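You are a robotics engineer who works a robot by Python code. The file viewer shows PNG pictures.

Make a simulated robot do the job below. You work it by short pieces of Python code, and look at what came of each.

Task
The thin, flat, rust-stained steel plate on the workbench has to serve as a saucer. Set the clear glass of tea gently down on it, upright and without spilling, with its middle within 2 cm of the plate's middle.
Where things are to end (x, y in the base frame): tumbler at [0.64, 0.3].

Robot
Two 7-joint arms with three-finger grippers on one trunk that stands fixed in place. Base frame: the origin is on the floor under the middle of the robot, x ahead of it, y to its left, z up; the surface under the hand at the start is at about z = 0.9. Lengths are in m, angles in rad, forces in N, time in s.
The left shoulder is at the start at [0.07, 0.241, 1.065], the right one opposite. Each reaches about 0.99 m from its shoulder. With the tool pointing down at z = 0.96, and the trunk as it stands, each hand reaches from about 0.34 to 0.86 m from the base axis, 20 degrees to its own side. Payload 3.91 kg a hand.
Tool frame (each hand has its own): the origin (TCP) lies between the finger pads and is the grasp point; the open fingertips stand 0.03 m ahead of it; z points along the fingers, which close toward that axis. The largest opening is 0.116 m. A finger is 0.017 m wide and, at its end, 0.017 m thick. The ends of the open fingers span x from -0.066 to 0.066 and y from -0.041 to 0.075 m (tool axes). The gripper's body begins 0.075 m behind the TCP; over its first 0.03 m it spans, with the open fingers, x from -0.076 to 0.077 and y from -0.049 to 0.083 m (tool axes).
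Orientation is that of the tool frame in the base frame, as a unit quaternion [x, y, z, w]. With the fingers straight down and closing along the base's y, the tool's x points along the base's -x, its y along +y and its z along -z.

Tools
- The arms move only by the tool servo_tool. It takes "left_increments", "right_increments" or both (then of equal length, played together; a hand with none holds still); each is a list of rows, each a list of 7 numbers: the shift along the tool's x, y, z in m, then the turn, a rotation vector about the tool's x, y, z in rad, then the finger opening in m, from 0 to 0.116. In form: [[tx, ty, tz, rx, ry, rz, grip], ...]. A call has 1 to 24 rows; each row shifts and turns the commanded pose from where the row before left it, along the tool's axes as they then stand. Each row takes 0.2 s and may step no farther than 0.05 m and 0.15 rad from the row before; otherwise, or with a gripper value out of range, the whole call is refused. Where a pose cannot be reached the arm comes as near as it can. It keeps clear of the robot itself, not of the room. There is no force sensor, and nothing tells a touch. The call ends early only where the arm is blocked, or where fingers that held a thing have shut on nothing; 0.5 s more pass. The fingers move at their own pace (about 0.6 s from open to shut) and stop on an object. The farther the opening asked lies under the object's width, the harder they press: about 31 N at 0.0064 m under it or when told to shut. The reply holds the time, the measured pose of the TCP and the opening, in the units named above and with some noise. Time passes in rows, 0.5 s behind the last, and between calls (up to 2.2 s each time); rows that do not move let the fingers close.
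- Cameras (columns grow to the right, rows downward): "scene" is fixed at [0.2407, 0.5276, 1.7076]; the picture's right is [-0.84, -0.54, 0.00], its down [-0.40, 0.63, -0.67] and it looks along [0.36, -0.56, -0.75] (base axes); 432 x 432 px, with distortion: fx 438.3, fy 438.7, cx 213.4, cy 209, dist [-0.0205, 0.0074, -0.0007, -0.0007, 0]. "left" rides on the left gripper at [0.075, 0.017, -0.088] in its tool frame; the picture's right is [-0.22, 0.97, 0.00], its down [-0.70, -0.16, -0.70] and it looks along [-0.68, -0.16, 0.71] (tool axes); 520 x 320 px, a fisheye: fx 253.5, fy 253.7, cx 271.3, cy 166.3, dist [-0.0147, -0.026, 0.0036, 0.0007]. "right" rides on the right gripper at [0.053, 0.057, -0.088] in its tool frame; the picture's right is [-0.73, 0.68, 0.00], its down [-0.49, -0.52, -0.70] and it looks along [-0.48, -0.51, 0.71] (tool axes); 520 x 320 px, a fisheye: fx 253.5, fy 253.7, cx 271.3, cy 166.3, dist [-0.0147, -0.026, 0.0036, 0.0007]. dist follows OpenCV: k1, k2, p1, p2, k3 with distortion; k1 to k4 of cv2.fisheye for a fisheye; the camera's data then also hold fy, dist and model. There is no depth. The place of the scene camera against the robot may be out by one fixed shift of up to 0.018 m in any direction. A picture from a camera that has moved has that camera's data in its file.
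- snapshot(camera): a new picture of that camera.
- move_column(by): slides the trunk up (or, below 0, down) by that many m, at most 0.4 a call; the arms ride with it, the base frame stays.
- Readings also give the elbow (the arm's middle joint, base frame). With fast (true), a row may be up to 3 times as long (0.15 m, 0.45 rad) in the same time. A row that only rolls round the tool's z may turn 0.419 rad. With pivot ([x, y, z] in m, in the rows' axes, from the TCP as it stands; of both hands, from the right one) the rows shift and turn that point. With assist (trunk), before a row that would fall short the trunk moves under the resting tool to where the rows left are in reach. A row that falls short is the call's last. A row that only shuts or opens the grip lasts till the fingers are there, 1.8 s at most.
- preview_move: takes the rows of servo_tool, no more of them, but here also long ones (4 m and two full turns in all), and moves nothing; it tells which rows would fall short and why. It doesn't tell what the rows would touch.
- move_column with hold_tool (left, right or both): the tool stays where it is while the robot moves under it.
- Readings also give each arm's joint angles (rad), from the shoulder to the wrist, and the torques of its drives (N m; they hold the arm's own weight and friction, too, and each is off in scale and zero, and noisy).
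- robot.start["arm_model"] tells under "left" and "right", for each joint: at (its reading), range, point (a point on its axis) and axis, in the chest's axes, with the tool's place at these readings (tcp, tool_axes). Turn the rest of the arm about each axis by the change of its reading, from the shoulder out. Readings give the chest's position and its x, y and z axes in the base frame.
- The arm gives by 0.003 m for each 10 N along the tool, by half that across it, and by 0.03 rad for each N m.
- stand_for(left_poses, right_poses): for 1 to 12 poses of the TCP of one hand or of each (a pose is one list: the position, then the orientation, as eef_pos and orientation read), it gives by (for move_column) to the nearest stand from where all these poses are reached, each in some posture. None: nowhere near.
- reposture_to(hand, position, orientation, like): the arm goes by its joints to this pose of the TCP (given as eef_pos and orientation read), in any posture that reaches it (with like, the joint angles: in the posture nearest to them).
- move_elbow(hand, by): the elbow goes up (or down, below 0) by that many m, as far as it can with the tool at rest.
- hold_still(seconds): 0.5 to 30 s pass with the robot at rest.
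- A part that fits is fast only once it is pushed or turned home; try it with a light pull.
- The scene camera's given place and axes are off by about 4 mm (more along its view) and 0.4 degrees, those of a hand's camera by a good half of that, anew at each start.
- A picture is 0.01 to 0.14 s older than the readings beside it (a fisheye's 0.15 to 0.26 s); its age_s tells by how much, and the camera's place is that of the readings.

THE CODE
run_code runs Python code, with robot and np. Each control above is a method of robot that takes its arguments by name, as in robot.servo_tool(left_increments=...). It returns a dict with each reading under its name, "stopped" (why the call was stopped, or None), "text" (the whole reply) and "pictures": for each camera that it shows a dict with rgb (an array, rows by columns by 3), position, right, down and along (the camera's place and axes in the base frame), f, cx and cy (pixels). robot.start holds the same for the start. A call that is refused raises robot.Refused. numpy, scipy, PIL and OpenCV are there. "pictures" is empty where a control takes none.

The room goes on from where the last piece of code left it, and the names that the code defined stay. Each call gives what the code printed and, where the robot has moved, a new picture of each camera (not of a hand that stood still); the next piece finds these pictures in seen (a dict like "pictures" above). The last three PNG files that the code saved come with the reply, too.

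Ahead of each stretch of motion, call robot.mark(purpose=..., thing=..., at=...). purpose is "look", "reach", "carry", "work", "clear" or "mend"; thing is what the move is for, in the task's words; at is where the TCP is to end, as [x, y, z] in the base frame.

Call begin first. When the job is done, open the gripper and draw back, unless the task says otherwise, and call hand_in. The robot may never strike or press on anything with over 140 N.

Request:
begin()

```text
The code runs in /workdir/runs/start0.
time: 0.0
left_eef_pos: [0.6268, 0.3367, 1.1121]
left_orientation: [0.0, 1.0, 0.0, -0.001]
left_width: 0.1162
left_joint angles: [2.759, 0.124, -0.091, 1.398, 0.398, -1.611, 0.367]
left_joint torques: [20.25, -4.23, 3.75, -14.84, 0.11, -0.15, 0.09]
left_elbow: [0.2359, 0.2907, 1.3938]
right_eef_pos: [0.5918, -0.1641, 1.1386]
right_orientation: [0.0, 1.0, 0.0, -0.001]
right_width: 0.1158
right_joint angles: [2.852, 0.035, 0.22, 1.494, 0.394, -1.639, 0.712]
right_joint torques: [20.17, 1.44, 1.9, -15.98, 0.0, 0.29, 0.22]
right_elbow: [0.2064, -0.2475, 1.4087]
trunk travel left (down, up): [-0.602, 0.238]
chest position: [0.0038, 0.0004, 1.065]
chest axes: [[1.0, -0.0004, -0.0038], [0.0004, 1.0, -0.0005], [0.0038, 0.0005, 1.0]]
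at 0 s; pictures: scene, right, left
```

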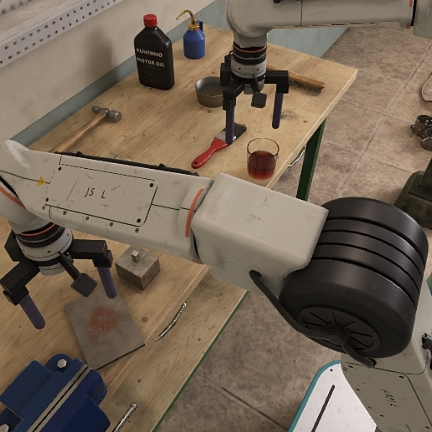

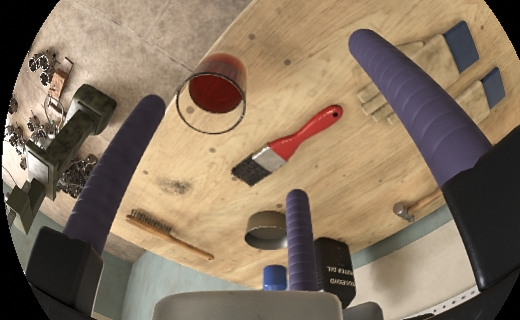

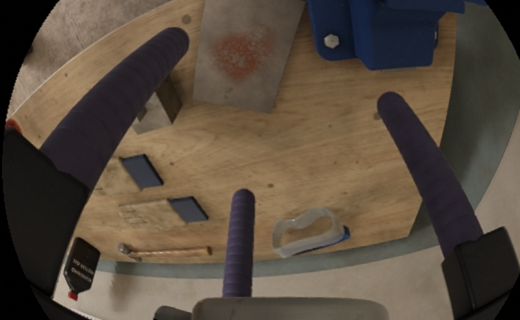

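```python
import cv2, json
from PIL import Image
S=robot.start
print(S.keys())
for k,p in S['pictures'].items():
    print(k,{a:(np.round(b,4).tolist() if isinstance(b,(np.ndarray,list,float)) else b) for a,b in p.items() if a!='rgb'})
    Image.fromarray(p['rgb']).resize((p['rgb'].shape[1]*3,p['rgb'].shape[0]*3),Image.LANCZOS).save(k+'0.png')
print(S['arm_model'])
print([m for m in dir(robot) if not m.startswith('_')])
```

```text
dict_keys(['stopped', 'text', 'time', 'left_eef_pos', 'left_orientation', 'left_width', 'left_joint angles', 'left_joint torques', 'left_elbow', 'right_eef_pos', 'right_orientation', 'right_width', 'right_joint angles', 'right_joint torques', 'right_elbow', 'trunk travel left (down, up)', 'chest position', 'chest axes', 'pictures', 'arm_model'])
scene {'position': [0.2407, 0.5276, 1.7076], 'right': [-0.8425, -0.5387, 0.0], 'down': [-0.4016, 0.6281, -0.6665], 'along': [0.359, -0.5615, -0.7455], 'f': 438.3, 'cx': 213.4, 'cy': 209.0, 'fy': 438.7, 'dist': [-0.0205, 0.0074, -0.0007, -0.0007, 0.0], 'model': 'radial', 'age_s': 0.069}
right {'position': [0.5381, -0.1087, 1.225], 'right': [0.7318, 0.6815, -0.0005], 'down': [0.4868, -0.5223, 0.7001], 'along': [0.4769, -0.5126, -0.714], 'f': 253.5, 'cx': 271.3, 'cy': 166.3, 'fy': 253.7, 'dist': [-0.0147, -0.026, 0.0036, 0.0007], 'model': 'fisheye', 'age_s': 0.152}
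left {'position': [0.5512, 0.3524, 1.2001], 'right': [0.224, 0.9745, -0.0004], 'down': [0.6962, -0.1597, 0.6999], 'along': [0.682, -0.1571, -0.7144], 'f': 253.5, 'cx': 271.3, 'cy': 166.3, 'fy': 253.7, 'dist': [-0.0147, -0.026, 0.0036, 0.0007], 'model': 'fisheye', 'age_s': 0.194}
{'left': {'at': [2.75954, 0.12339, -0.09093, 1.39714, 0.39881, -1.61146, 0.36687], 'range': [[-1.15192, 2.96706], [-0.40143, 2.56563], [-2.56563, 2.56563], [0.03491, 2.51327], [-2.86234, 2.86234], [-2.86234, 2.86234], [-3.00197, 3.00197]], 'point': [[0.0659, 0.1645, 0.0007], [0.0659, 0.2405, 0.0007], [0.1066, 0.2541, 0.1032], [0.2316, 0.2888, 0.3298], [0.3593, 0.3059, 0.3349], [0.6166, 0.3351, 0.2784], [0.617, 0.3351, 0.2234]], 'axis': [[0.0, -1.0, -0.0005], [-0.9293, -0.0002, 0.3694], [-0.3665, -0.1226, -0.9223], [-0.1296, 0.9883, -0.0799], [-0.9708, -0.1101, 0.2132], [-0.3142, -0.8084, 0.4978], [-0.0067, -0.0004, 1.0]], 'slides': [False, False, False, False, False, False, False], 'tcp': [0.6181, 0.3352, 0.0534], 'tool_axes': [[-1.0, 0.0004, -0.0067], [0.0004, 1.0, 0.0004], [0.0067, 0.0004, -1.0]]}, 'right': {'at': [2.85152, 0.03438, 0.21904, 1.4933, 0.39427, -1.63799, 0.71157], 'range': [[-1.15192, 2.96706], [-0.40143, 2.56563], [-2.56563, 2.56563], [0.03491, 2.51327], [-2.86234, 2.86234], [-2.86234, 2.86234], [-3.00197, 3.00197]], 'point': [[0.0659, -0.1656, 0.0005], [0.0659, -0.2415, 0.0005], [0.0973, -0.2454, 0.107], [0.2009, -0.2473, 0.3466], [0.3272, -0.2223, 0.3543], [0.581, -0.1656, 0.303], [0.5814, -0.1655, 0.248]], 'axis': [[0.0, -1.0, -0.0005], [0.9593, 0.0001, -0.2824], [0.2822, -0.0348, 0.9587], [-0.199, 0.9755, 0.094], [0.9575, 0.214, -0.1933], [0.5686, -0.6557, -0.4968], [0.0067, 0.0006, -1.0]], 'slides': [False, False, False, False, False, False, False], 'tcp': [0.5825, -0.1654,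 0.078], 'tool_axes': [[-1.0, 0.0004, -0.0066], [0.0004, 1.0, 0.0006], [0.0067, 0.0006, -1.0]]}}
['Refused', 'start']
at 0 s; pictures: scene0.png, right0.png, left0.png
```

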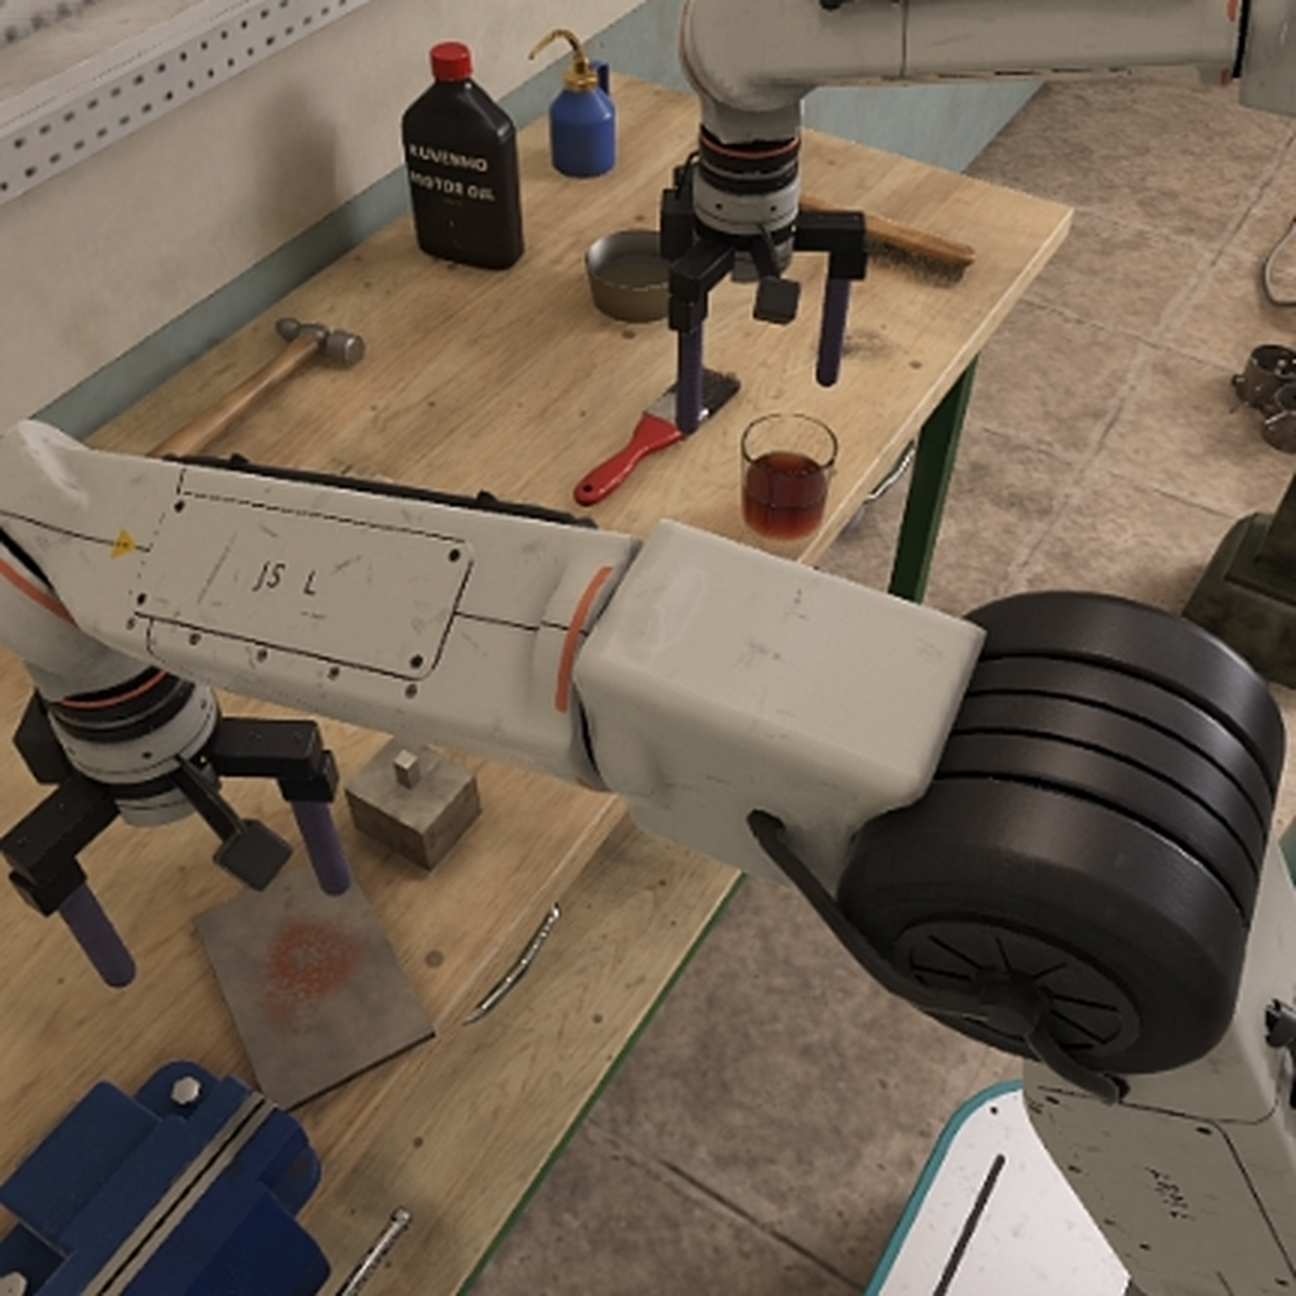

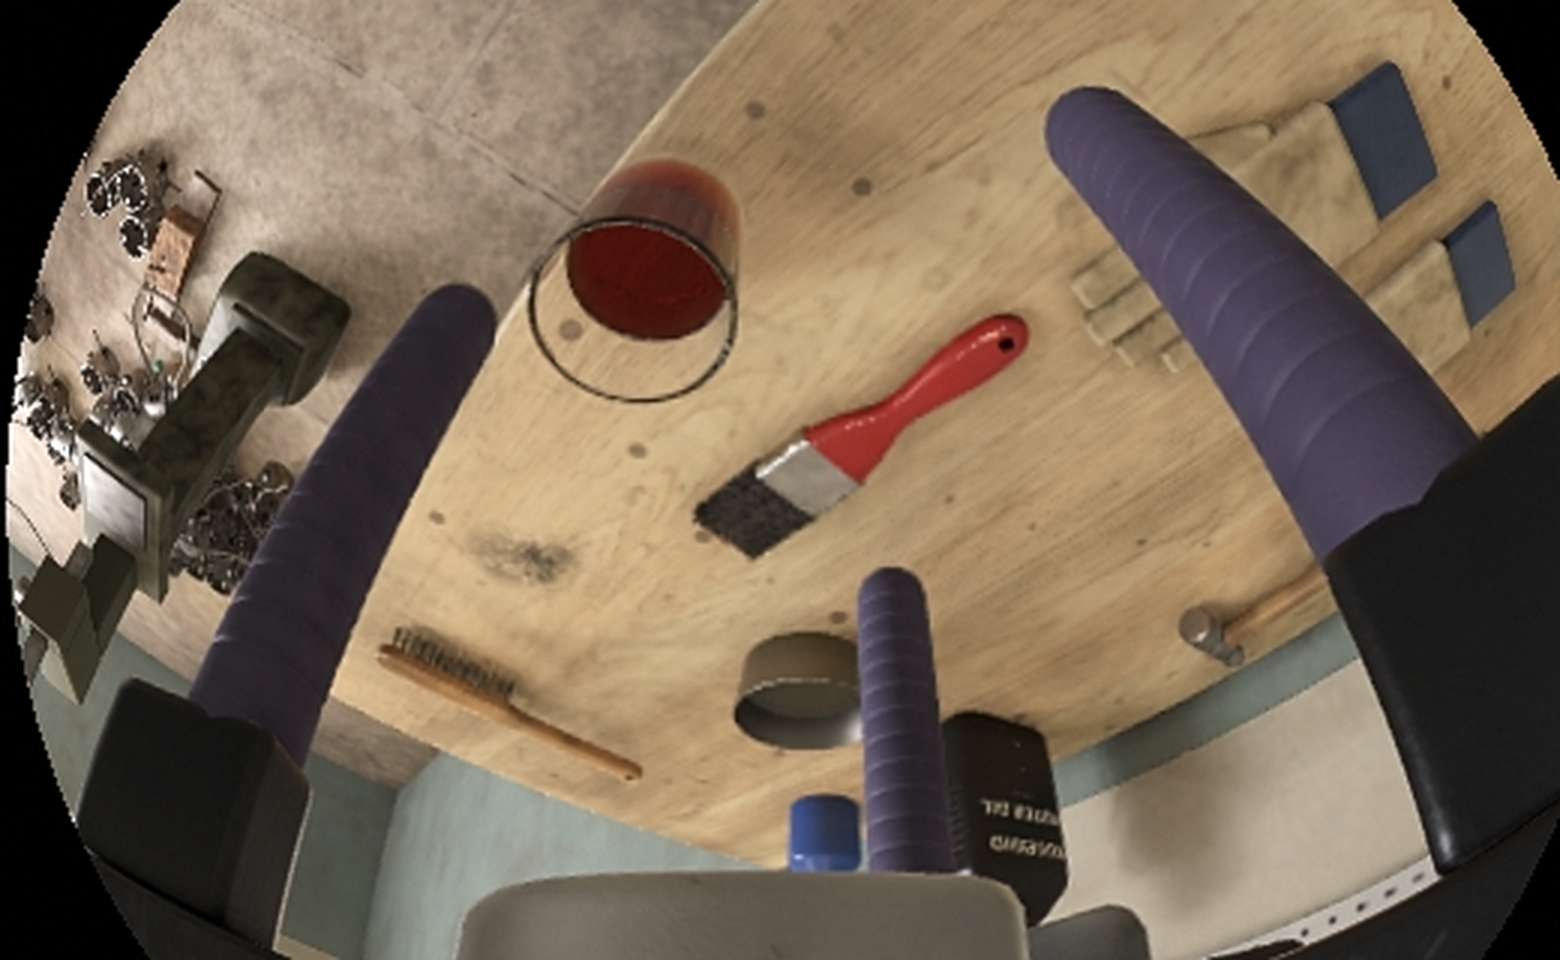

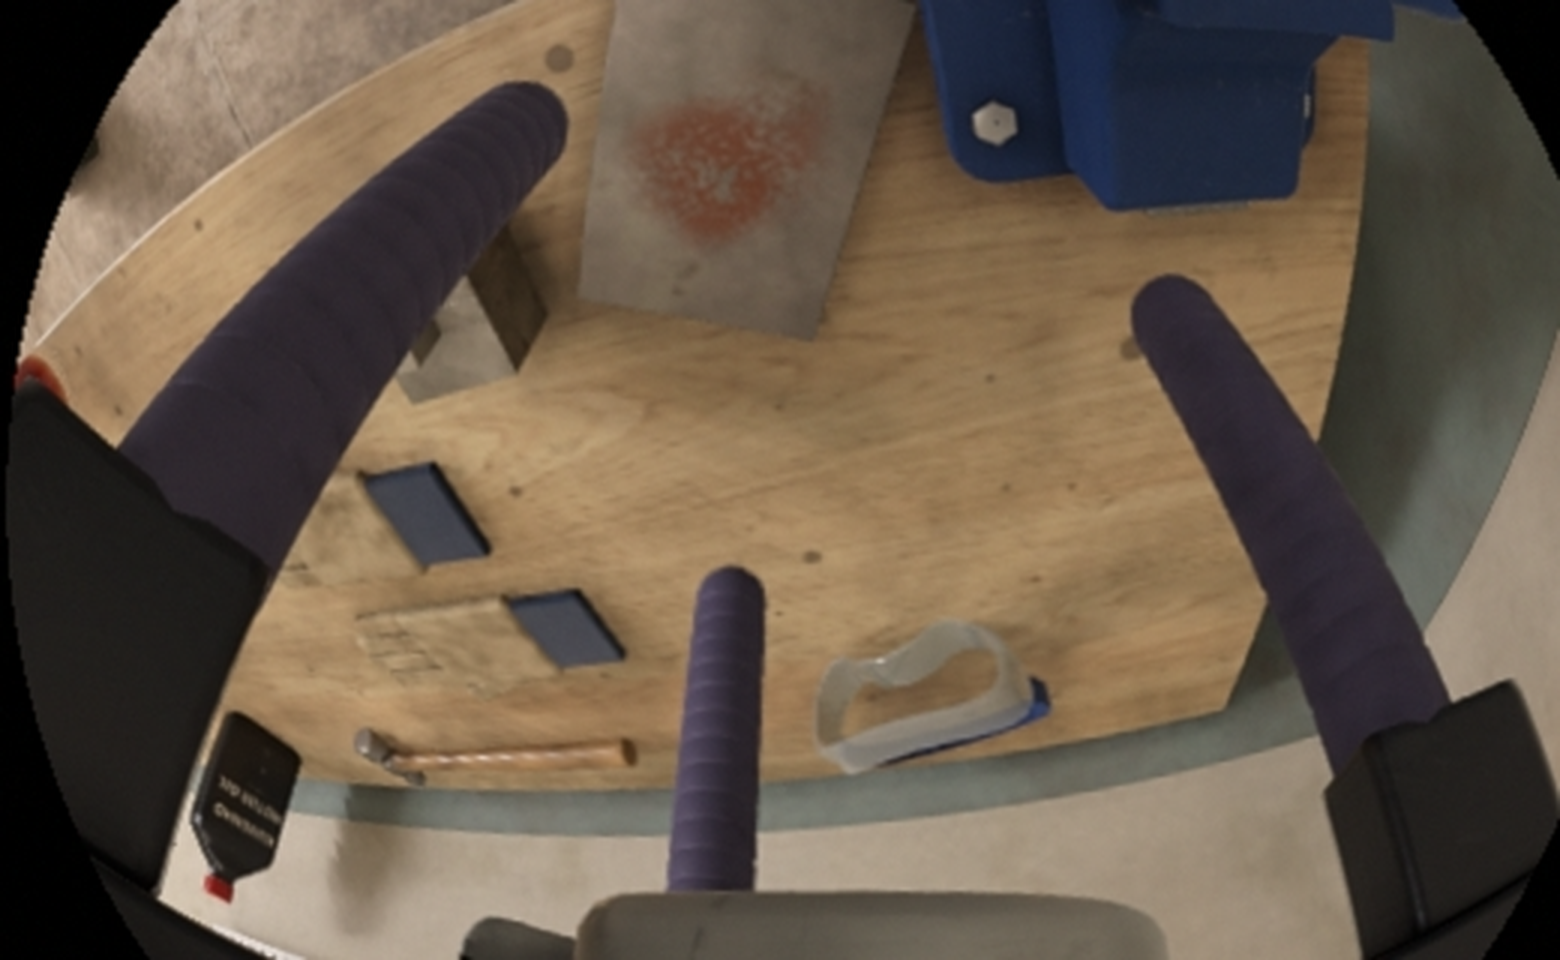

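```python
from scipy.spatial.transform import Rotation as Rot
from scipy.optimize import least_squares
def K(p): return np.array([[p['f'],0,p['cx']],[0,p['fy'],p['cy']],[0,0,1.]])
def Rc(p): return np.array([p['right'],p['down'],p['along']]).T
def ray(p,uv):
    a=np.array(uv,float).reshape(-1,1,2)
    if p['model']=='fisheye': n=cv2.fisheye.undistortPoints(a,K(p),np.array(p['dist'],float))
    else: n=cv2.undistortPoints(a,K(p),np.array(p['dist'],float))
    n=n.reshape(-1,2); d=np.c_[n,np.ones(len(n))]@Rc(p).T
    d/=np.linalg.norm(d,axis=1)[:,None]
    return d if np.ndim(uv)>1 else d[0]
def proj(p,X):
    X=np.atleast_2d(np.array(X,float)); c=(X-np.array(p['position']))@Rc(p)
    if p['model']=='fisheye':
        r=np.hypot(c[:,0],c[:,1]); th=np.arctan2(r,c[:,2]); k=p['dist']
        td=th*(1+k[0]*th**2+k[1]*th**4+k[2]*th**6+k[3]*th**8)
        s=td/np.maximum(r,1e-9)
        return np.c_[p['f']*c[:,0]*s+p['cx'],p['fy']*c[:,1]*s+p['cy']]
    return cv2.projectPoints(c.reshape(-1,1,3),np.zeros(3),np.zeros(3),K(p),np.array(p['dist'],float))[0].reshape(-1,2)
def onz(p,uv,z):
    d=ray(p,uv); o=np.array(p['position'])
    t=(z-o[2])/d[...,2]
    return o+d*np.array(t)[...,None]
def tri(obs):
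    A=np.zeros((3,3));b=np.zeros(3)
    for p,uv in obs:
        d=ray(p,uv);M=np.eye(3)-np.outer(d,d);A+=M;b+=M@np.array(p['position'])
    X=np.linalg.solve(A,b)
    return X,[round(float(np.linalg.norm(np.cross(X-np.array(p['position']),ray(p,uv)))),4) for p,uv in obs]
P0=S['pictures']; sc,ri,le=P0['scene'],P0['right'],P0['left']
def u3(x,y): return ((x+.5)/3-.5,(y+.5)/3-.5)
np.set_printoptions(precision=4,suppress=True)
print('plate corner',tri([(sc,u3(193,918)),(le,u3(815,340))]))
print('knot',tri([(sc,u3(434,958)),(le,u3(560,58))]))
print('bolt',tri([(sc,u3(187,1088)),(le,u3(995,123))]))
print('brush hole',tri([(sc,u3(588,489)),(ri,u3(1005,344))]))
print('knot r',tri([(sc,u3(916,365)),(ri,u3(437,517))]))
print('glass rim c',tri([(sc,u3(789,444)),(ri,u3(633,308))]))
print('tea c',tri([(sc,u3(787,478)),(ri,u3(647,281))]))
for z in (0.9,0.905):
  print(onz(sc,[u3(193,918),u3(436,1033),u3(282,1112)],z)); print(onz(le,[u3(815,340),u3(580,297)],z))
def crop(p,box,s,name,pts=None):
    x0,y0,x1,y1=box
    im=cv2.resize(p['rgb'][y0:y1,x0:x1],None,fx=s,fy=s,interpolation=cv2.INTER_CUBIC)
    if pts is not None:
        for u,v in pts: cv2.circle(im,(int(round((u-x0+.5)*s-.5)),int(round((v-y0+.5)*s-.5))),1,(0,255,0),-1)
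    Image.fromarray(im).save(name)
crop(sc,(230,125,295,195),14,'a.png'); crop(ri,(160,40,270,150),9,'b.png'); crop(sc,(50,235,180,385),7,'c.png')
```

```text
plate corner (array([0.7541, 0.3066, 0.879 ]), [0.0039, 0.0039])
knot (array([0.5751, 0.2542, 0.9274]), [0.0011, 0.0011])
bolt (array([0.6437, 0.4026, 0.9249]), [0.0046, 0.0046])
brush hole (array([ 0.755 , -0.1936,  0.9015]), [0.0048, 0.0048])
knot r (array([ 0.5766, -0.4942,  0.9258]), [0.0, 0.0])
glass rim c (array([ 0.5819, -0.2387,  1.0064]), [0.0043, 0.0043])
tea c (array([ 0.5891, -0.258 ,  0.9512]), [0.0042, 0.0042])
[[0.7455 0.3119 0.9   ]
 [0.5521 0.287  0.9   ]
 [0.6003 0.3796 0.9   ]]
[[0.7365 0.3097 0.9   ]
 [0.6864 0.2104 0.9   ]]
[[0.7424 0.3132 0.905 ]
 [0.5502 0.2884 0.905 ]
 [0.5981 0.3805 0.905 ]]
[[0.7335 0.3104 0.905 ]
 [0.6841 0.2128 0.905 ]]
at 0 s; pictures: a.png, b.png, c.png
```

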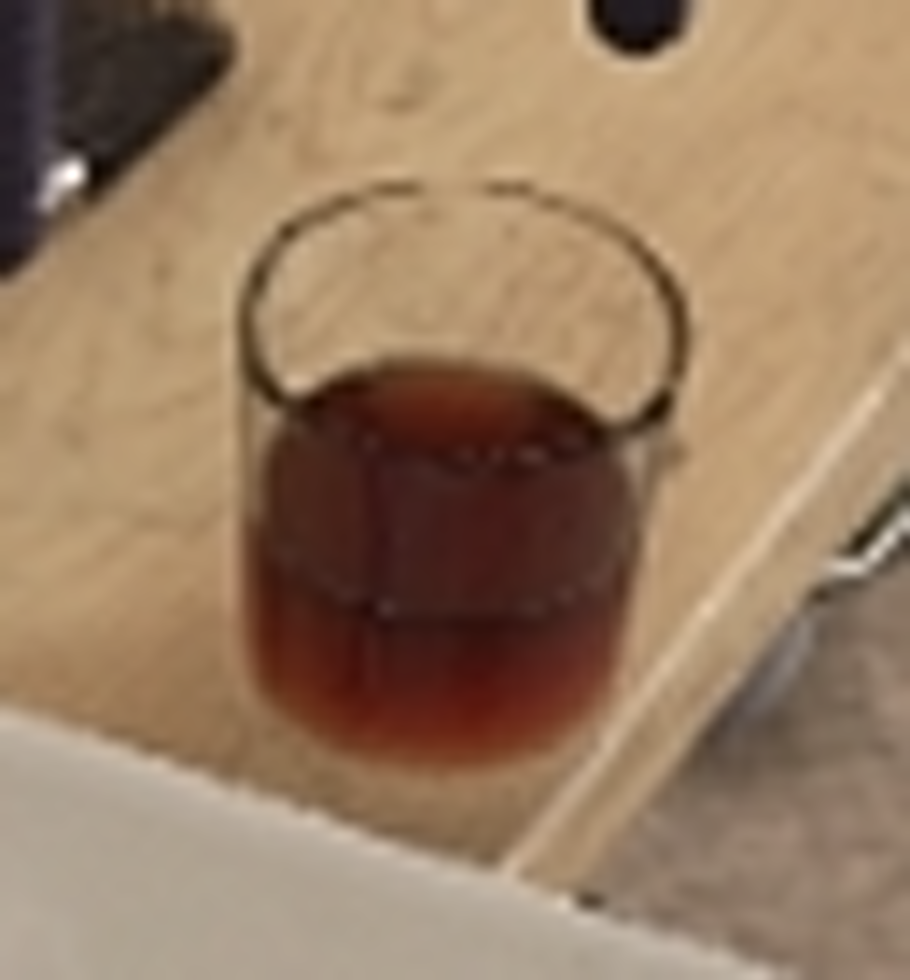

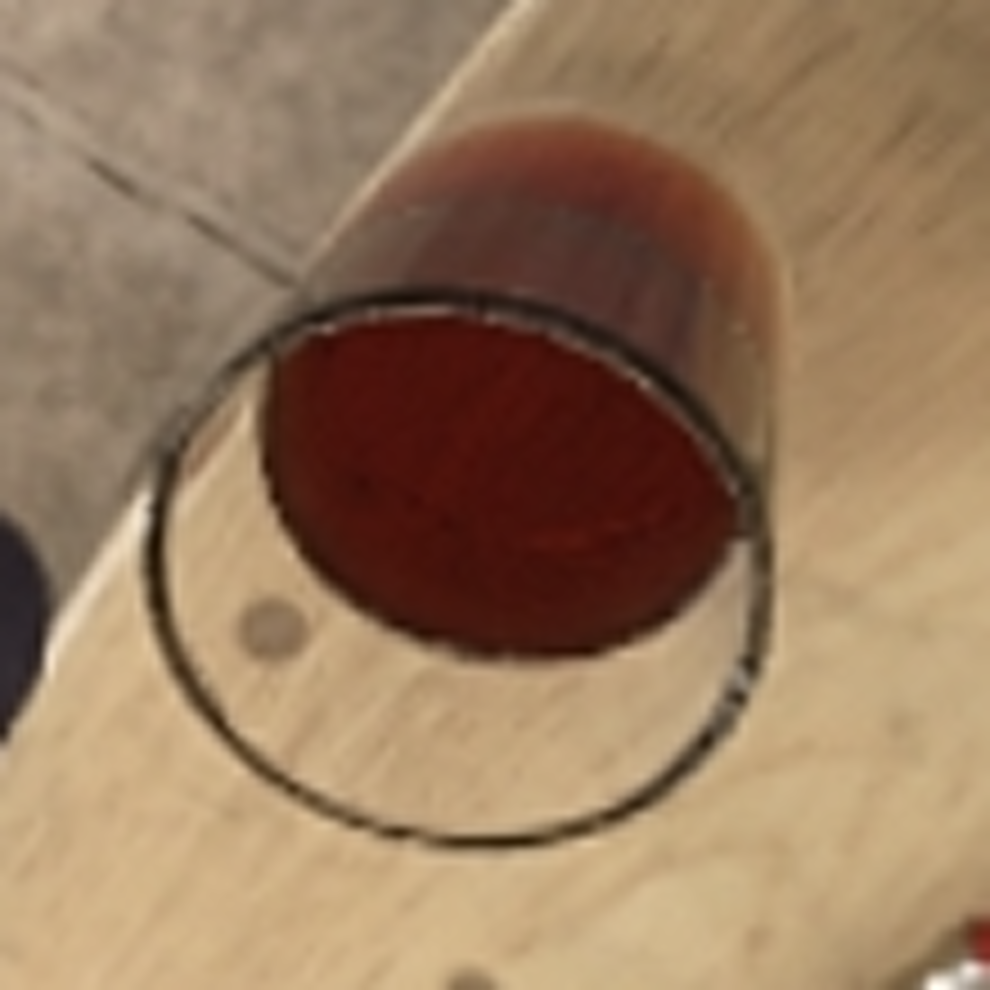

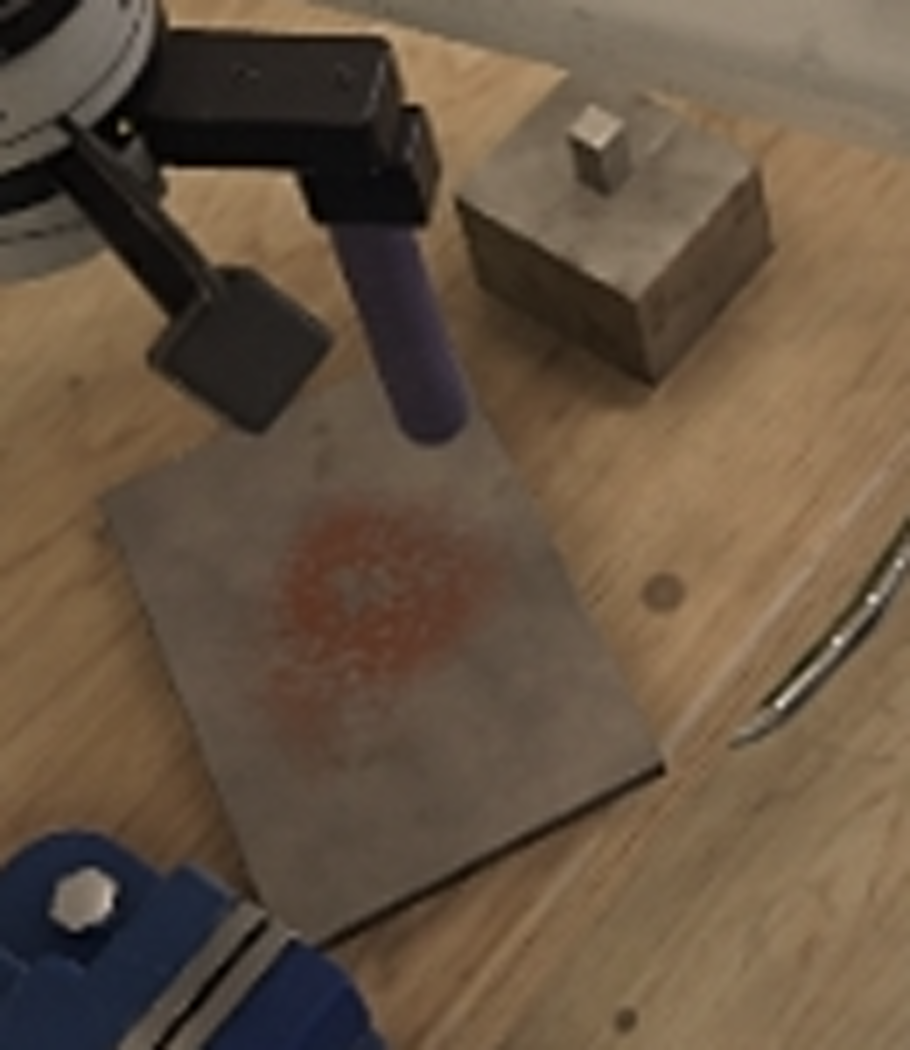

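```python
def tips(pos,q,w=0.116,zz=0.0215):
    R=Rot.from_quat(q).as_matrix(); r=w/2+0.0085
    return np.array([np.array(pos)+R@np.array([r*np.cos(a),r*np.sin(a),zz]) for a in np.radians([90,210,330])])
tl=tips(S['left_eef_pos'],S['left_orientation']); tr=tips(S['right_eef_pos'],S['right_orientation'])
print(proj(sc,tl),proj(sc,tr)); print(proj(le,tl)*3+1,proj(ri,tr)*3+1)
crop(sc,(210,80,300,160),10,'a.png',proj(sc,tr)); crop(sc,(10,260,130,340),8,'b.png',proj(sc,tl))
qd=[0,1,0,0]
for h in ('left','right'):
    for pp in ([0.585,-0.245,0.97],[0.64,0.3,0.975]):
        try: print(h,pp,robot.stand_for(**{h+'_poses':[pp+qd]})['text'])
        except Exception as e: print(h,pp,e)
```

```text
[[ 44.6736 325.3279]
 [ 64.8732 263.2047]
 [116.3802 295.1437]] [[232.9898 142.0112]
 [233.7568 109.4124]
 [279.2392 126.31  ]]
[[1185.6296  320.4593]
 [ 738.9386  601.3379]
 [ 525.0522  126.0631]] [[1127.5609  131.3764]
 [ 904.9847  606.2701]
 [ 455.9944  323.411 ]]
left [0.585, -0.245, 0.97] by: 0.2
left [0.64, 0.3, 0.975] by: 0.0
right [0.585, -0.245, 0.97] by: 0.0
right [0.64, 0.3, 0.975] by: None
at 0 s; pictures: scene, a.png, b.png
```

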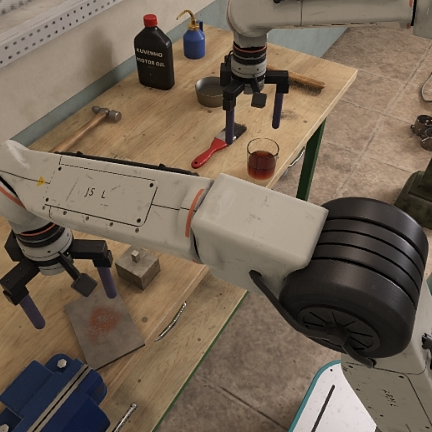

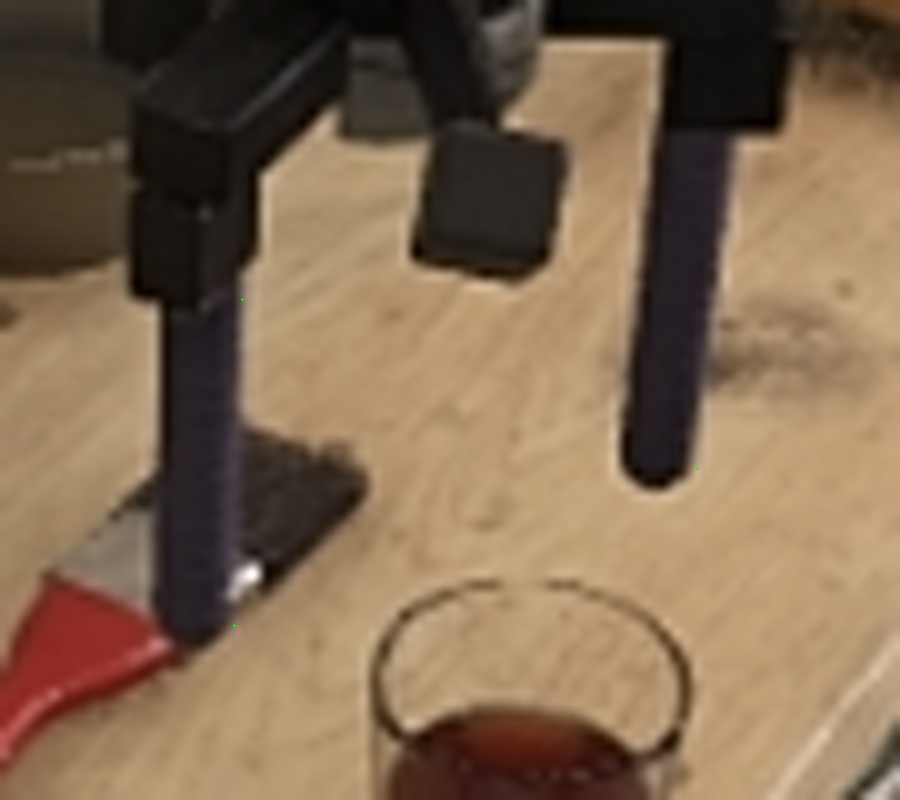

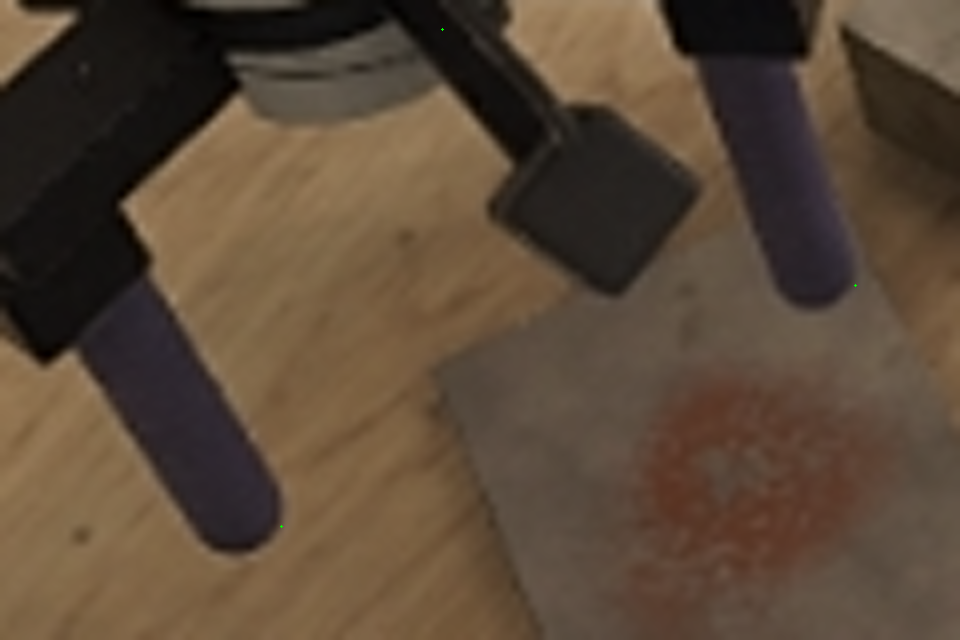

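```python
def snap(cam,n=1):
    rs=[robot.snapshot(camera=cam) for _ in range(n)]
    p=dict(rs[-1]['pictures'][cam]); p['rgb']=np.mean([r['pictures'][cam]['rgb'] for r in rs],0).round().astype(np.uint8)
    return p,rs
for c in ('left','right'):
    p,rs=snap(c,1)
    print(rs[0]['text'] if c=='left' else '', [r['pictures'][c]['position'] for r in rs])
def caps(p,pos,q,w=0.116):
    pts=[]
    for zz in np.linspace(-0.05,0.0215,12):
        T=tips(pos,q,w,zz); ax=Rot.from_quat(q).as_matrix()[:,2]
        for t in T:
            v=t-np.array(p['position']); n=np.cross(v,ax); n/=np.linalg.norm(n)
            pts+= [t+0.0085*n,t-0.0085*n]
    for t in tips(pos,q,w):
        v=t-np.array(p['position']); n=np.cross(v,ax); n/=np.linalg.norm(n); m=np.cross(n,v); m/=np.linalg.norm(m)
        pts+=[t+0.0085*(np.cos(a)*n+np.sin(a)*m) for a in np.linspace(0,np.pi,10)]
    return proj(p,pts)
crop(le,(0,0,520,320),3,'a.png',caps(le,S['left_eef_pos'],S['left_orientation']))
crop(ri,(0,0,520,320),3,'b.png',caps(ri,S['right_eef_pos'],S['right_orientation']))
```

```text
taken [array([0.5512, 0.3524, 1.2001])]
 [array([ 0.5381, -0.1087,  1.225 ])]
at 0 s; pictures: a.png, b.png
```

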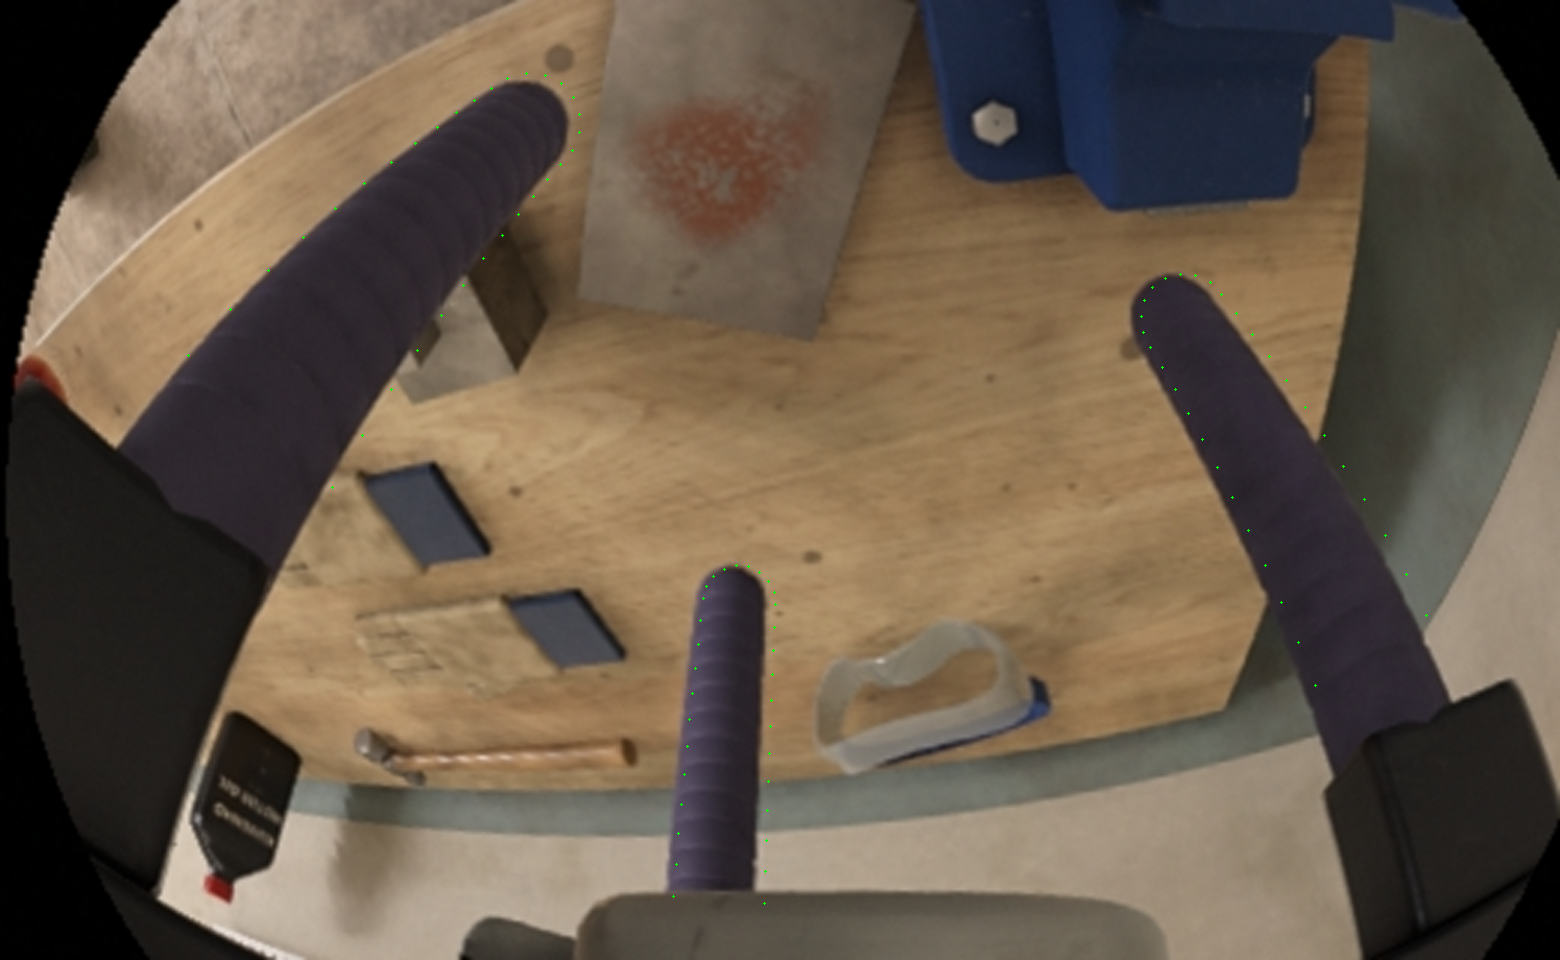

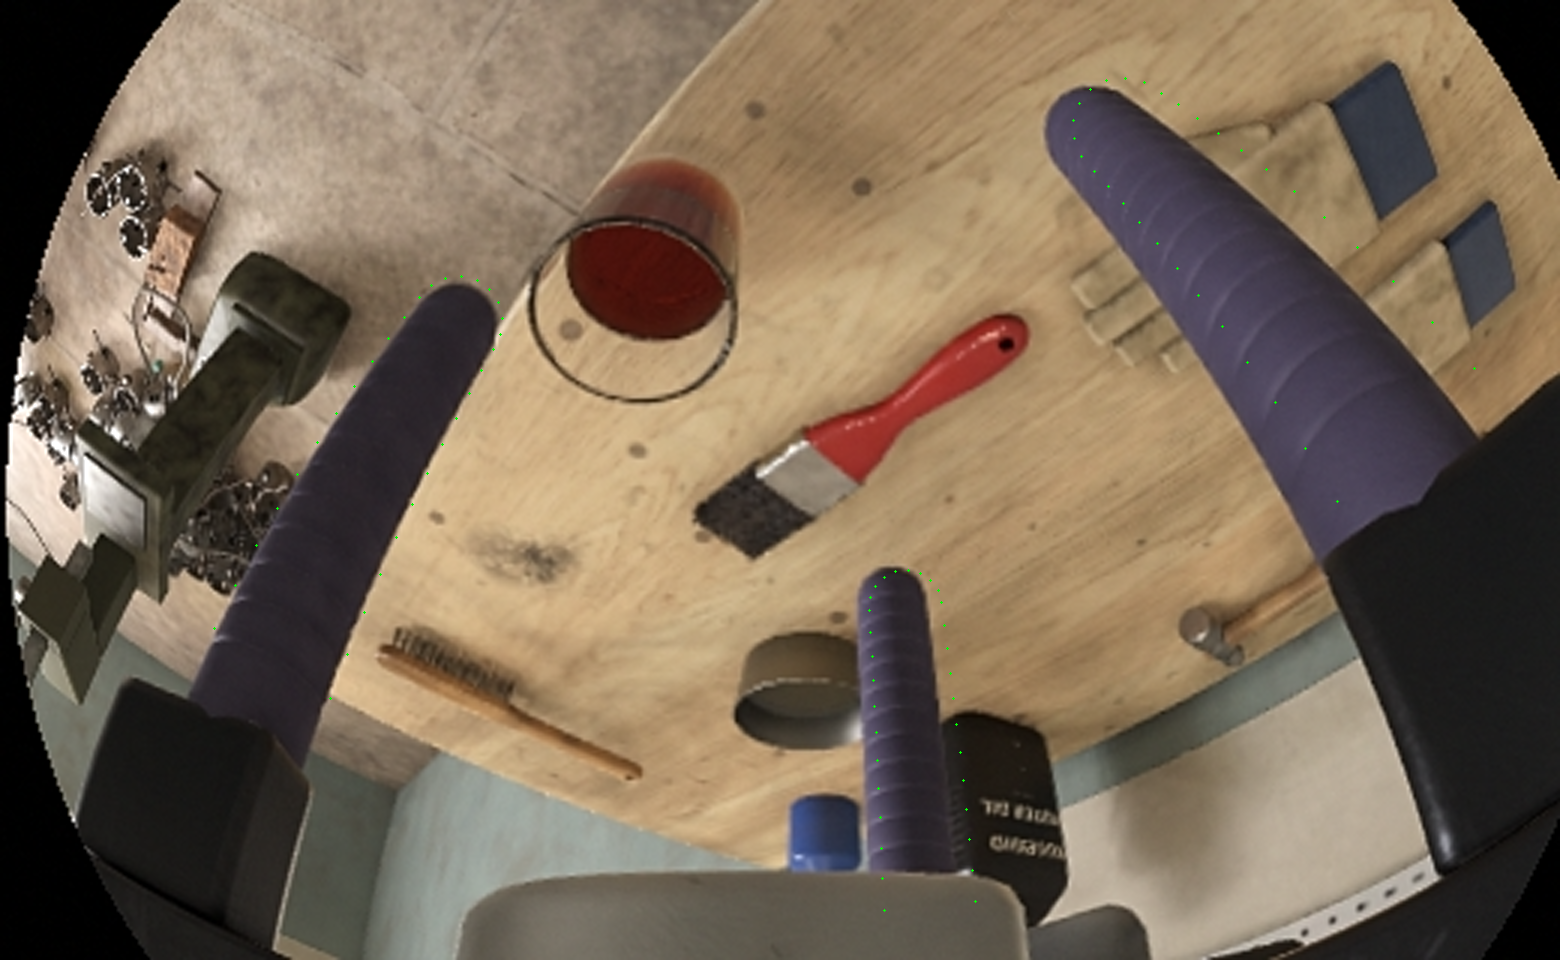

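```python
from scipy.ndimage import map_coordinates
def adj(p,x):  # x: shift (camera axes), rotvec (camera axes)
    q=dict(p); R=Rc(p); q['position']=np.array(p['position'])+R@x[:3]
    R2=R@Rot.from_rotvec(x[3:6]).as_matrix(); q['right'],q['down'],q['along']=R2.T
    return q
def finger_edges(p):
    im=p['rgb'].astype(float); 
    m=((im[...,2]-im[...,1])>3)&(im[...,0]>im[...,1]+1)&(im[...,0]<im[...,2]+14)
    m=cv2.morphologyEx(m.astype(np.uint8),cv2.MORPH_OPEN,np.ones((5,5),np.uint8))
    m=cv2.morphologyEx(m,cv2.MORPH_CLOSE,np.ones((5,5),np.uint8))
    g=cv2.GaussianBlur(im[...,:2].mean(2),(0,0),0.6); mb=cv2.GaussianBlur(m.astype(float),(0,0),3); gy,gx=np.gradient(mb)
    out=[]
    for c in cv2.findContours(m,cv2.RETR_EXTERNAL,cv2.CHAIN_APPROX_NONE)[0]:
        if cv2.contourArea(c)<800: continue
        for u,v in c[::3,0]:
            n=-np.array([gx[v,u],gy[v,u]]); n/=np.linalg.norm(n)+1e-9
            t=np.arange(-4,6.01,0.25); pr=map_coordinates(g,[v+t*n[1],u+t*n[0]],order=1)
            lo,hi=pr[:4].mean(),pr[-4:].mean()
            if hi-lo<45: continue
            i=np.argmax(pr>(lo+hi)/2); out.append([u+(t[i]-.125)*n[0],v+(t[i]-.125)*n[1]])
    return np.array(out)
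def capres(p,E,pos,q,w,rad,zt):
    d=ray(p,E); o=np.array(p['position']); ax=Rot.from_quat(q).as_matrix()[:,2]; res=[]
    for t in tips(pos,q,w,zt):
        w0=t-o; b=d@ax
        s=(b*(d@w0)-ax@w0)/(1-b*b); s=np.clip(s,-0.12,0)
        X=w0+s[:,None]*ax; L=np.linalg.norm(X,axis=1)
        res.append((np.linalg.norm(np.cross(X,d),axis=1)-rad)/L*p['f'])
    res=np.array(res); return res[np.argmin(np.abs(res),0),np.arange(len(E))]
El,Er=finger_edges(le),finger_edges(ri); print(len(El),len(Er))
def cu(box,s,pts): return np.array([[box[0]+(x+.5)/s-.5,box[1]+(y+.5)/s-.5] for x,y in pts])
rim_r=cu((160,40),9,[(420,297),(300,328),(200,415),(153,550),(185,680),(290,787),(480,842),(620,812),(720,725),(762,600),(745,490),(660,385),(550,322)])
rim_s=cu((230,125),14,[(400,188),(300,228),(250,320),(285,410),(520,192),(630,245),(681,335),(650,418),(480,457)])
bot_r=cu((160,40),9,[(470,122),(560,100),(650,118),(720,168),(770,240)])
bot_s=cu((230,125),14,[(270,715),(340,765),(440,785),(530,765),(595,715)])
tip_s=np.r_[cu((210,80),10,[(190,612),(655,458)]),cu((10,260),8,[(235,508),(813,268)])]
tipX=np.r_[tr[[0,2]],tl[[0,2]]]
flat=[('l',cu((50,235),7,[(663,592)])[0],u3(560,58),0),('l',cu((10,260),8,[(435,368)])[0],u3(815,340),0.004),('l',cu((10,260),8,[(405,236)])[0],u3(779,407),0),
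      ('l',cu((10,260),8,[(81,534)])[0],u3(991,378),0),('r',u3(916,365),u3(437,517),0)]
def circ(p,uv,c,z,r):
    X=onz(p,uv,z); L=np.linalg.norm(X-np.array(p['position']),axis=1)
    return (np.linalg.norm(X[:,:2]-c,axis=1)-r)/L*p['f']
def F(x,v=False):
    s,l,r=adj(sc,x[:6]),adj(le,x[6:12]),adj(ri,x[12:18]); zt,gx,gy,zr,rr,rb,rad,ztip,w=x[18:]
    out=[x[:3]/0.012,x[3:6]/0.006,x[6:9]/0.003,x[9:12]/0.004,x[12:15]/0.003,x[15:18]/0.004,[(ztip+rad-0.03)/0.001,(w-0.116)/0.001]]
    out+=[capres(l,El,S['left_eef_pos'],S['left_orientation'],w,rad,ztip)/2,capres(r,Er,S['right_eef_pos'],S['right_orientation'],w,rad,ztip)/2]
    out+=[(proj(s,tipX)-tip_s).ravel()/0.5]
    for k,a,b,dz in flat: out.append((proj(s,onz(l if k=='l' else r,b,zt+dz))[0]-a)/0.6)
    out+=[circ(r,rim_r,[gx,gy],zr,rr)/0.7,circ(s,rim_s,[gx,gy],zr,rr)/0.7,circ(r,bot_r,[gx,gy],zt,rb)/1.5,circ(s,bot_s,[gx,gy],zt,rb)/1.5]
    if v:
        for o in out: print(np.round(o,1) if len(o)<20 else np.median(np.abs(o)))
    return np.concatenate(out)
x0=np.r_[np.zeros(18),0.9,0.585,-0.24,1.0,0.04,0.035,0.008,0.0215,0.116]
sol=least_squares(F,x0,loss='soft_l1',x_scale=0.01); X=sol.x; F(X,True); print(X[:6],X[6:12],X[12:18],X[18:])
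print(np.sqrt(np.diag(np.linalg.inv(sol.jac.T@sol.jac)))[18:])
```

```text
238 222
[ 0.8  0.2 -0.1]
[-0.2 -0.1 -0. ]
[ 0.6  0.  -0.4]
[0.1 0.3 0.5]
[ 1.1  0.4 -1.6]
[ 0.7 -0.9  1. ]
[-0.3 -0. ]
0.07905037586435422
0.10181087165785052
[ 0.4 -0.4  0.2 -0.9  0.5  0.1 -0.4  0.1]
[-1.1  0.2]
[-1.2  0.3]
[ 0.5 -0.2]
[ 0.8 -0.2]
[-0.4 -0.1]
[ 0.7  0.  -0.9 -0.4  0.4  0.4  0.1 -0.  -0.6 -0.4  0.7 -0.  -0.1]
[ 0.1 -0.2 -0.2  1.2  0.1 -0.2 -0.   0.8 -1.6]
[0.4 0.4 0.3 0.1 0.4]
[-0.5 -1.5 -1.8 -1.3  0.1]
[ 0.0094  0.0021 -0.0011 -0.0012 -0.0007 -0.0001] [ 0.0017  0.     -0.0011  0.0003  0.0013  0.0021] [ 0.0034  0.0011 -0.0047  0.003  -0.0036  0.004 ] [ 0.9016  0.5823 -0.2514  0.9923  0.0386  0.0321  0.0083  0.0214  0.116 ]
[0.0039 0.001  0.0021 0.0031 0.0006 0.0019 0.0001 0.0009 0.0009]
at 0 s; pictures: none, as the robot has not moved
```

```python
xs,xl,xr=X[:6],X[6:12],X[12:18]
scA,leA,riA=adj(sc,xs),adj(le,xl),adj(ri,xr)
pc=onz(scA,cu((50,235),7,[(100,497),(663,762)]),0.905); print(pc,pc.mean(0)); print(onz(leA,[u3(815,340),u3(580,297)],0.905))
print('block base',onz(scA,cu((50,235),7,[(650,385),(772,250),(475,285)]),0.901))
b=onz(scA,cu((50,235),7,[(650,385)]),0.901)[0]
for z in (0.94,0.95,0.96): print(z,(proj(scA,[b[0],b[1],z])-[50,235]+.5)*7)
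for z in (0.97,0.98,0.99): print('peg',onz(scA,cu((50,235),7,[(597,125)]),z),onz(scA,cu((50,235),7,[(607,178)]),0.95))
for z in (0.95,1.0,1.03):print('vise',z,onz(scA,[u3(270,1100),u3(320,1170),u3(105,1082)],z),onz(leA,[u3(1115,208),u3(1160,30)],z))
def qyaw(a): return (Rot.from_euler('z',a)*Rot.from_quat([0,1,0,0])).as_quat().tolist()
G=np.array([0.582,-0.251])
for yaw in (0,-0.5,-1.0):
  for zs in ([0.965],[1.0],[1.06],[0.965,1.06],[0.965,1.08]):
    r=robot.stand_for(left_poses=[[G[0],G[1],z]+qyaw(yaw) for z in zs]); print(yaw,zs,r['text'])
AM=S['arm_model']
def fk(h,q,chest,axes=np.array(S['chest axes']).T):
    m=AM[h]; R=np.eye(3); t=np.zeros(3); pts=[]
    for i in range(7):
        p=np.array(m['point'][i]); pts.append(R@p+t)
        Ri=Rot.from_rotvec(np.array(m['axis'][i])*(q[i]-m['at'][i])).as_matrix()
        t=R@(p-Ri@p)+t; R=R@Ri
    return axes@(R@np.array(m['tcp'])+t)+chest, axes@R@np.array(m['tool_axes']).T, np.array(pts)@axes.T+chest
print(fk('left',S['left_joint angles'],S['chest position']))
def ik(h,pos,quat,chest,q0):
    lo,hi=np.array(AM[h]['range']).T; Rt=Rot.from_quat(quat).as_matrix()
    def f(q):
        p,R,_=fk(h,q,chest); return np.r_[p-pos,0.3*Rot.from_matrix(R@Rt.T).as_rotvec(),0.001*(q-q0)]
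    s=least_squares(f,np.clip(q0,lo+1e-4,hi-1e-4),bounds=(lo,hi)); return s.x,np.linalg.norm(s.fun[:6])
for by in (0,0.1,0.15,0.2,0.235):
    for z in (0.965,1.07):
        q,e=ik('left',np.r_[G,z],qyaw(-0.5),np.array(S['chest position'])+[0,0,by],np.array(S['left_joint angles'])); print(by,z,q,round(e,4))
```

```text
[[0.7329 0.3117 0.905 ]
 [0.5424 0.2866 0.905 ]] [0.6376 0.2991 0.905 ]
[[0.7336 0.3127 0.905 ]
 [0.684  0.2149 0.905 ]]
block base [[0.6227 0.1929 0.901 ]
 [0.6212 0.134  0.901 ]
 [0.691  0.1942 0.901 ]]
0.94 [[634.3214 315.4039]]
0.95 [[629.9957 296.6547]]
0.96 [[625.5972 277.5865]]
peg [[0.6582 0.1602 0.97  ]] [[0.6548 0.1639 0.95  ]]
peg [[0.6524 0.1652 0.98  ]] [[0.6548 0.1639 0.95  ]]
peg [[0.6466 0.1701 0.99  ]] [[0.6548 0.1639 0.95  ]]
vise 0.95 [[0.5792 0.3854 0.95  ]
 [0.5273 0.4001 0.95  ]
 [0.669  0.4305 0.95  ]] [[0.6698 0.4398 0.95  ]
 [0.6019 0.4616 0.95  ]]
vise 1.0 [[0.5562 0.3946 1.    ]
 [0.5077 0.4083 1.    ]
 [0.6401 0.4367 1.    ]] [[0.6461 0.4227 1.    ]
 [0.5917 0.4402 1.    ]]
vise 1.03 [[0.5424 0.4001 1.03  ]
 [0.496  0.4132 1.03  ]
 [0.6227 0.4404 1.03  ]] [[0.6319 0.4125 1.03  ]
 [0.5856 0.4273 1.03  ]]
0 [0.965] by: 0.2
0 [1.0] by: 0.2
0 [1.06] by: None
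0 [0.965, 1.06] by: None
0 [0.965, 1.08] by: None
-0.5 [0.965] by: 0.2
-0.5 [1.0] by: 0.2
-0.5 [1.06] by: None
-0.5 [0.965, 1.06] by: None
-0.5 [0.965, 1.08] by: None
-1.0 [0.965] by: 0.2
-1.0 [1.0] by: 0.2
-1.0 [1.06] by: None
-1.0 [0.965, 1.06] by: None
-1.0 [0.965, 1.08] by: None
(array([0.6221, 0.3357, 1.1152]), array([[-1.    ,  0.0004,  0.0018],
       [ 0.0004,  1.    , -0.0001],
       [-0.0018, -0.0001, -1.    ]]), array([[0.0698, 0.1649, 1.0654],
       [0.0698, 0.2409, 1.0653],
       [0.1109, 0.2546, 1.1676],
       [0.2369, 0.2895, 1.3937],
       [0.3647, 0.3066, 1.3981],
       [0.6217, 0.3357, 1.3402],
       [0.6218, 0.3356, 1.2852]]))
0 0.965 [ 2.112  -0.4014  1.0197  0.8365 -0.1594 -1.7144  1.0455] 0.0
0 1.07 [ 2.006  -0.4014  1.5379  0.6177 -0.3834 -2.2142  1.3404] 0.0021
0.1 0.965 [ 1.9826 -0.4014  0.9677  0.9157 -0.3268 -1.5178  1.0127] 0.0
0.1 1.07 [ 2.1153 -0.4014  1.0257  0.8294 -0.1545 -1.7278  1.0499] 0.0
0.15 0.965 [ 1.885  -0.4014  0.9678  0.9155 -0.4397 -1.4598  1.0188] 0.0
0.15 1.07 [ 2.0666 -0.4014  0.9843  0.8861 -0.2218 -1.6108  1.02  ] 0.0
0.2 0.965 [ 1.7688 -0.4013  0.9827  0.8896 -0.5674 -1.4261  1.0302] 0.0
0.2 1.07 [ 1.9913 -0.4014  0.9684  0.9143 -0.3163 -1.5249  1.0126] 0.0
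0.235 0.965 [ 1.6759 -0.4013  1.0056  0.855  -0.6674 -1.4174  1.0377] 0.0
0.235 1.07 [ 1.9263 -0.4014  0.9662  0.9186 -0.3928 -1.4801  1.0154] 0.0
at 0 s; pictures: scene
```

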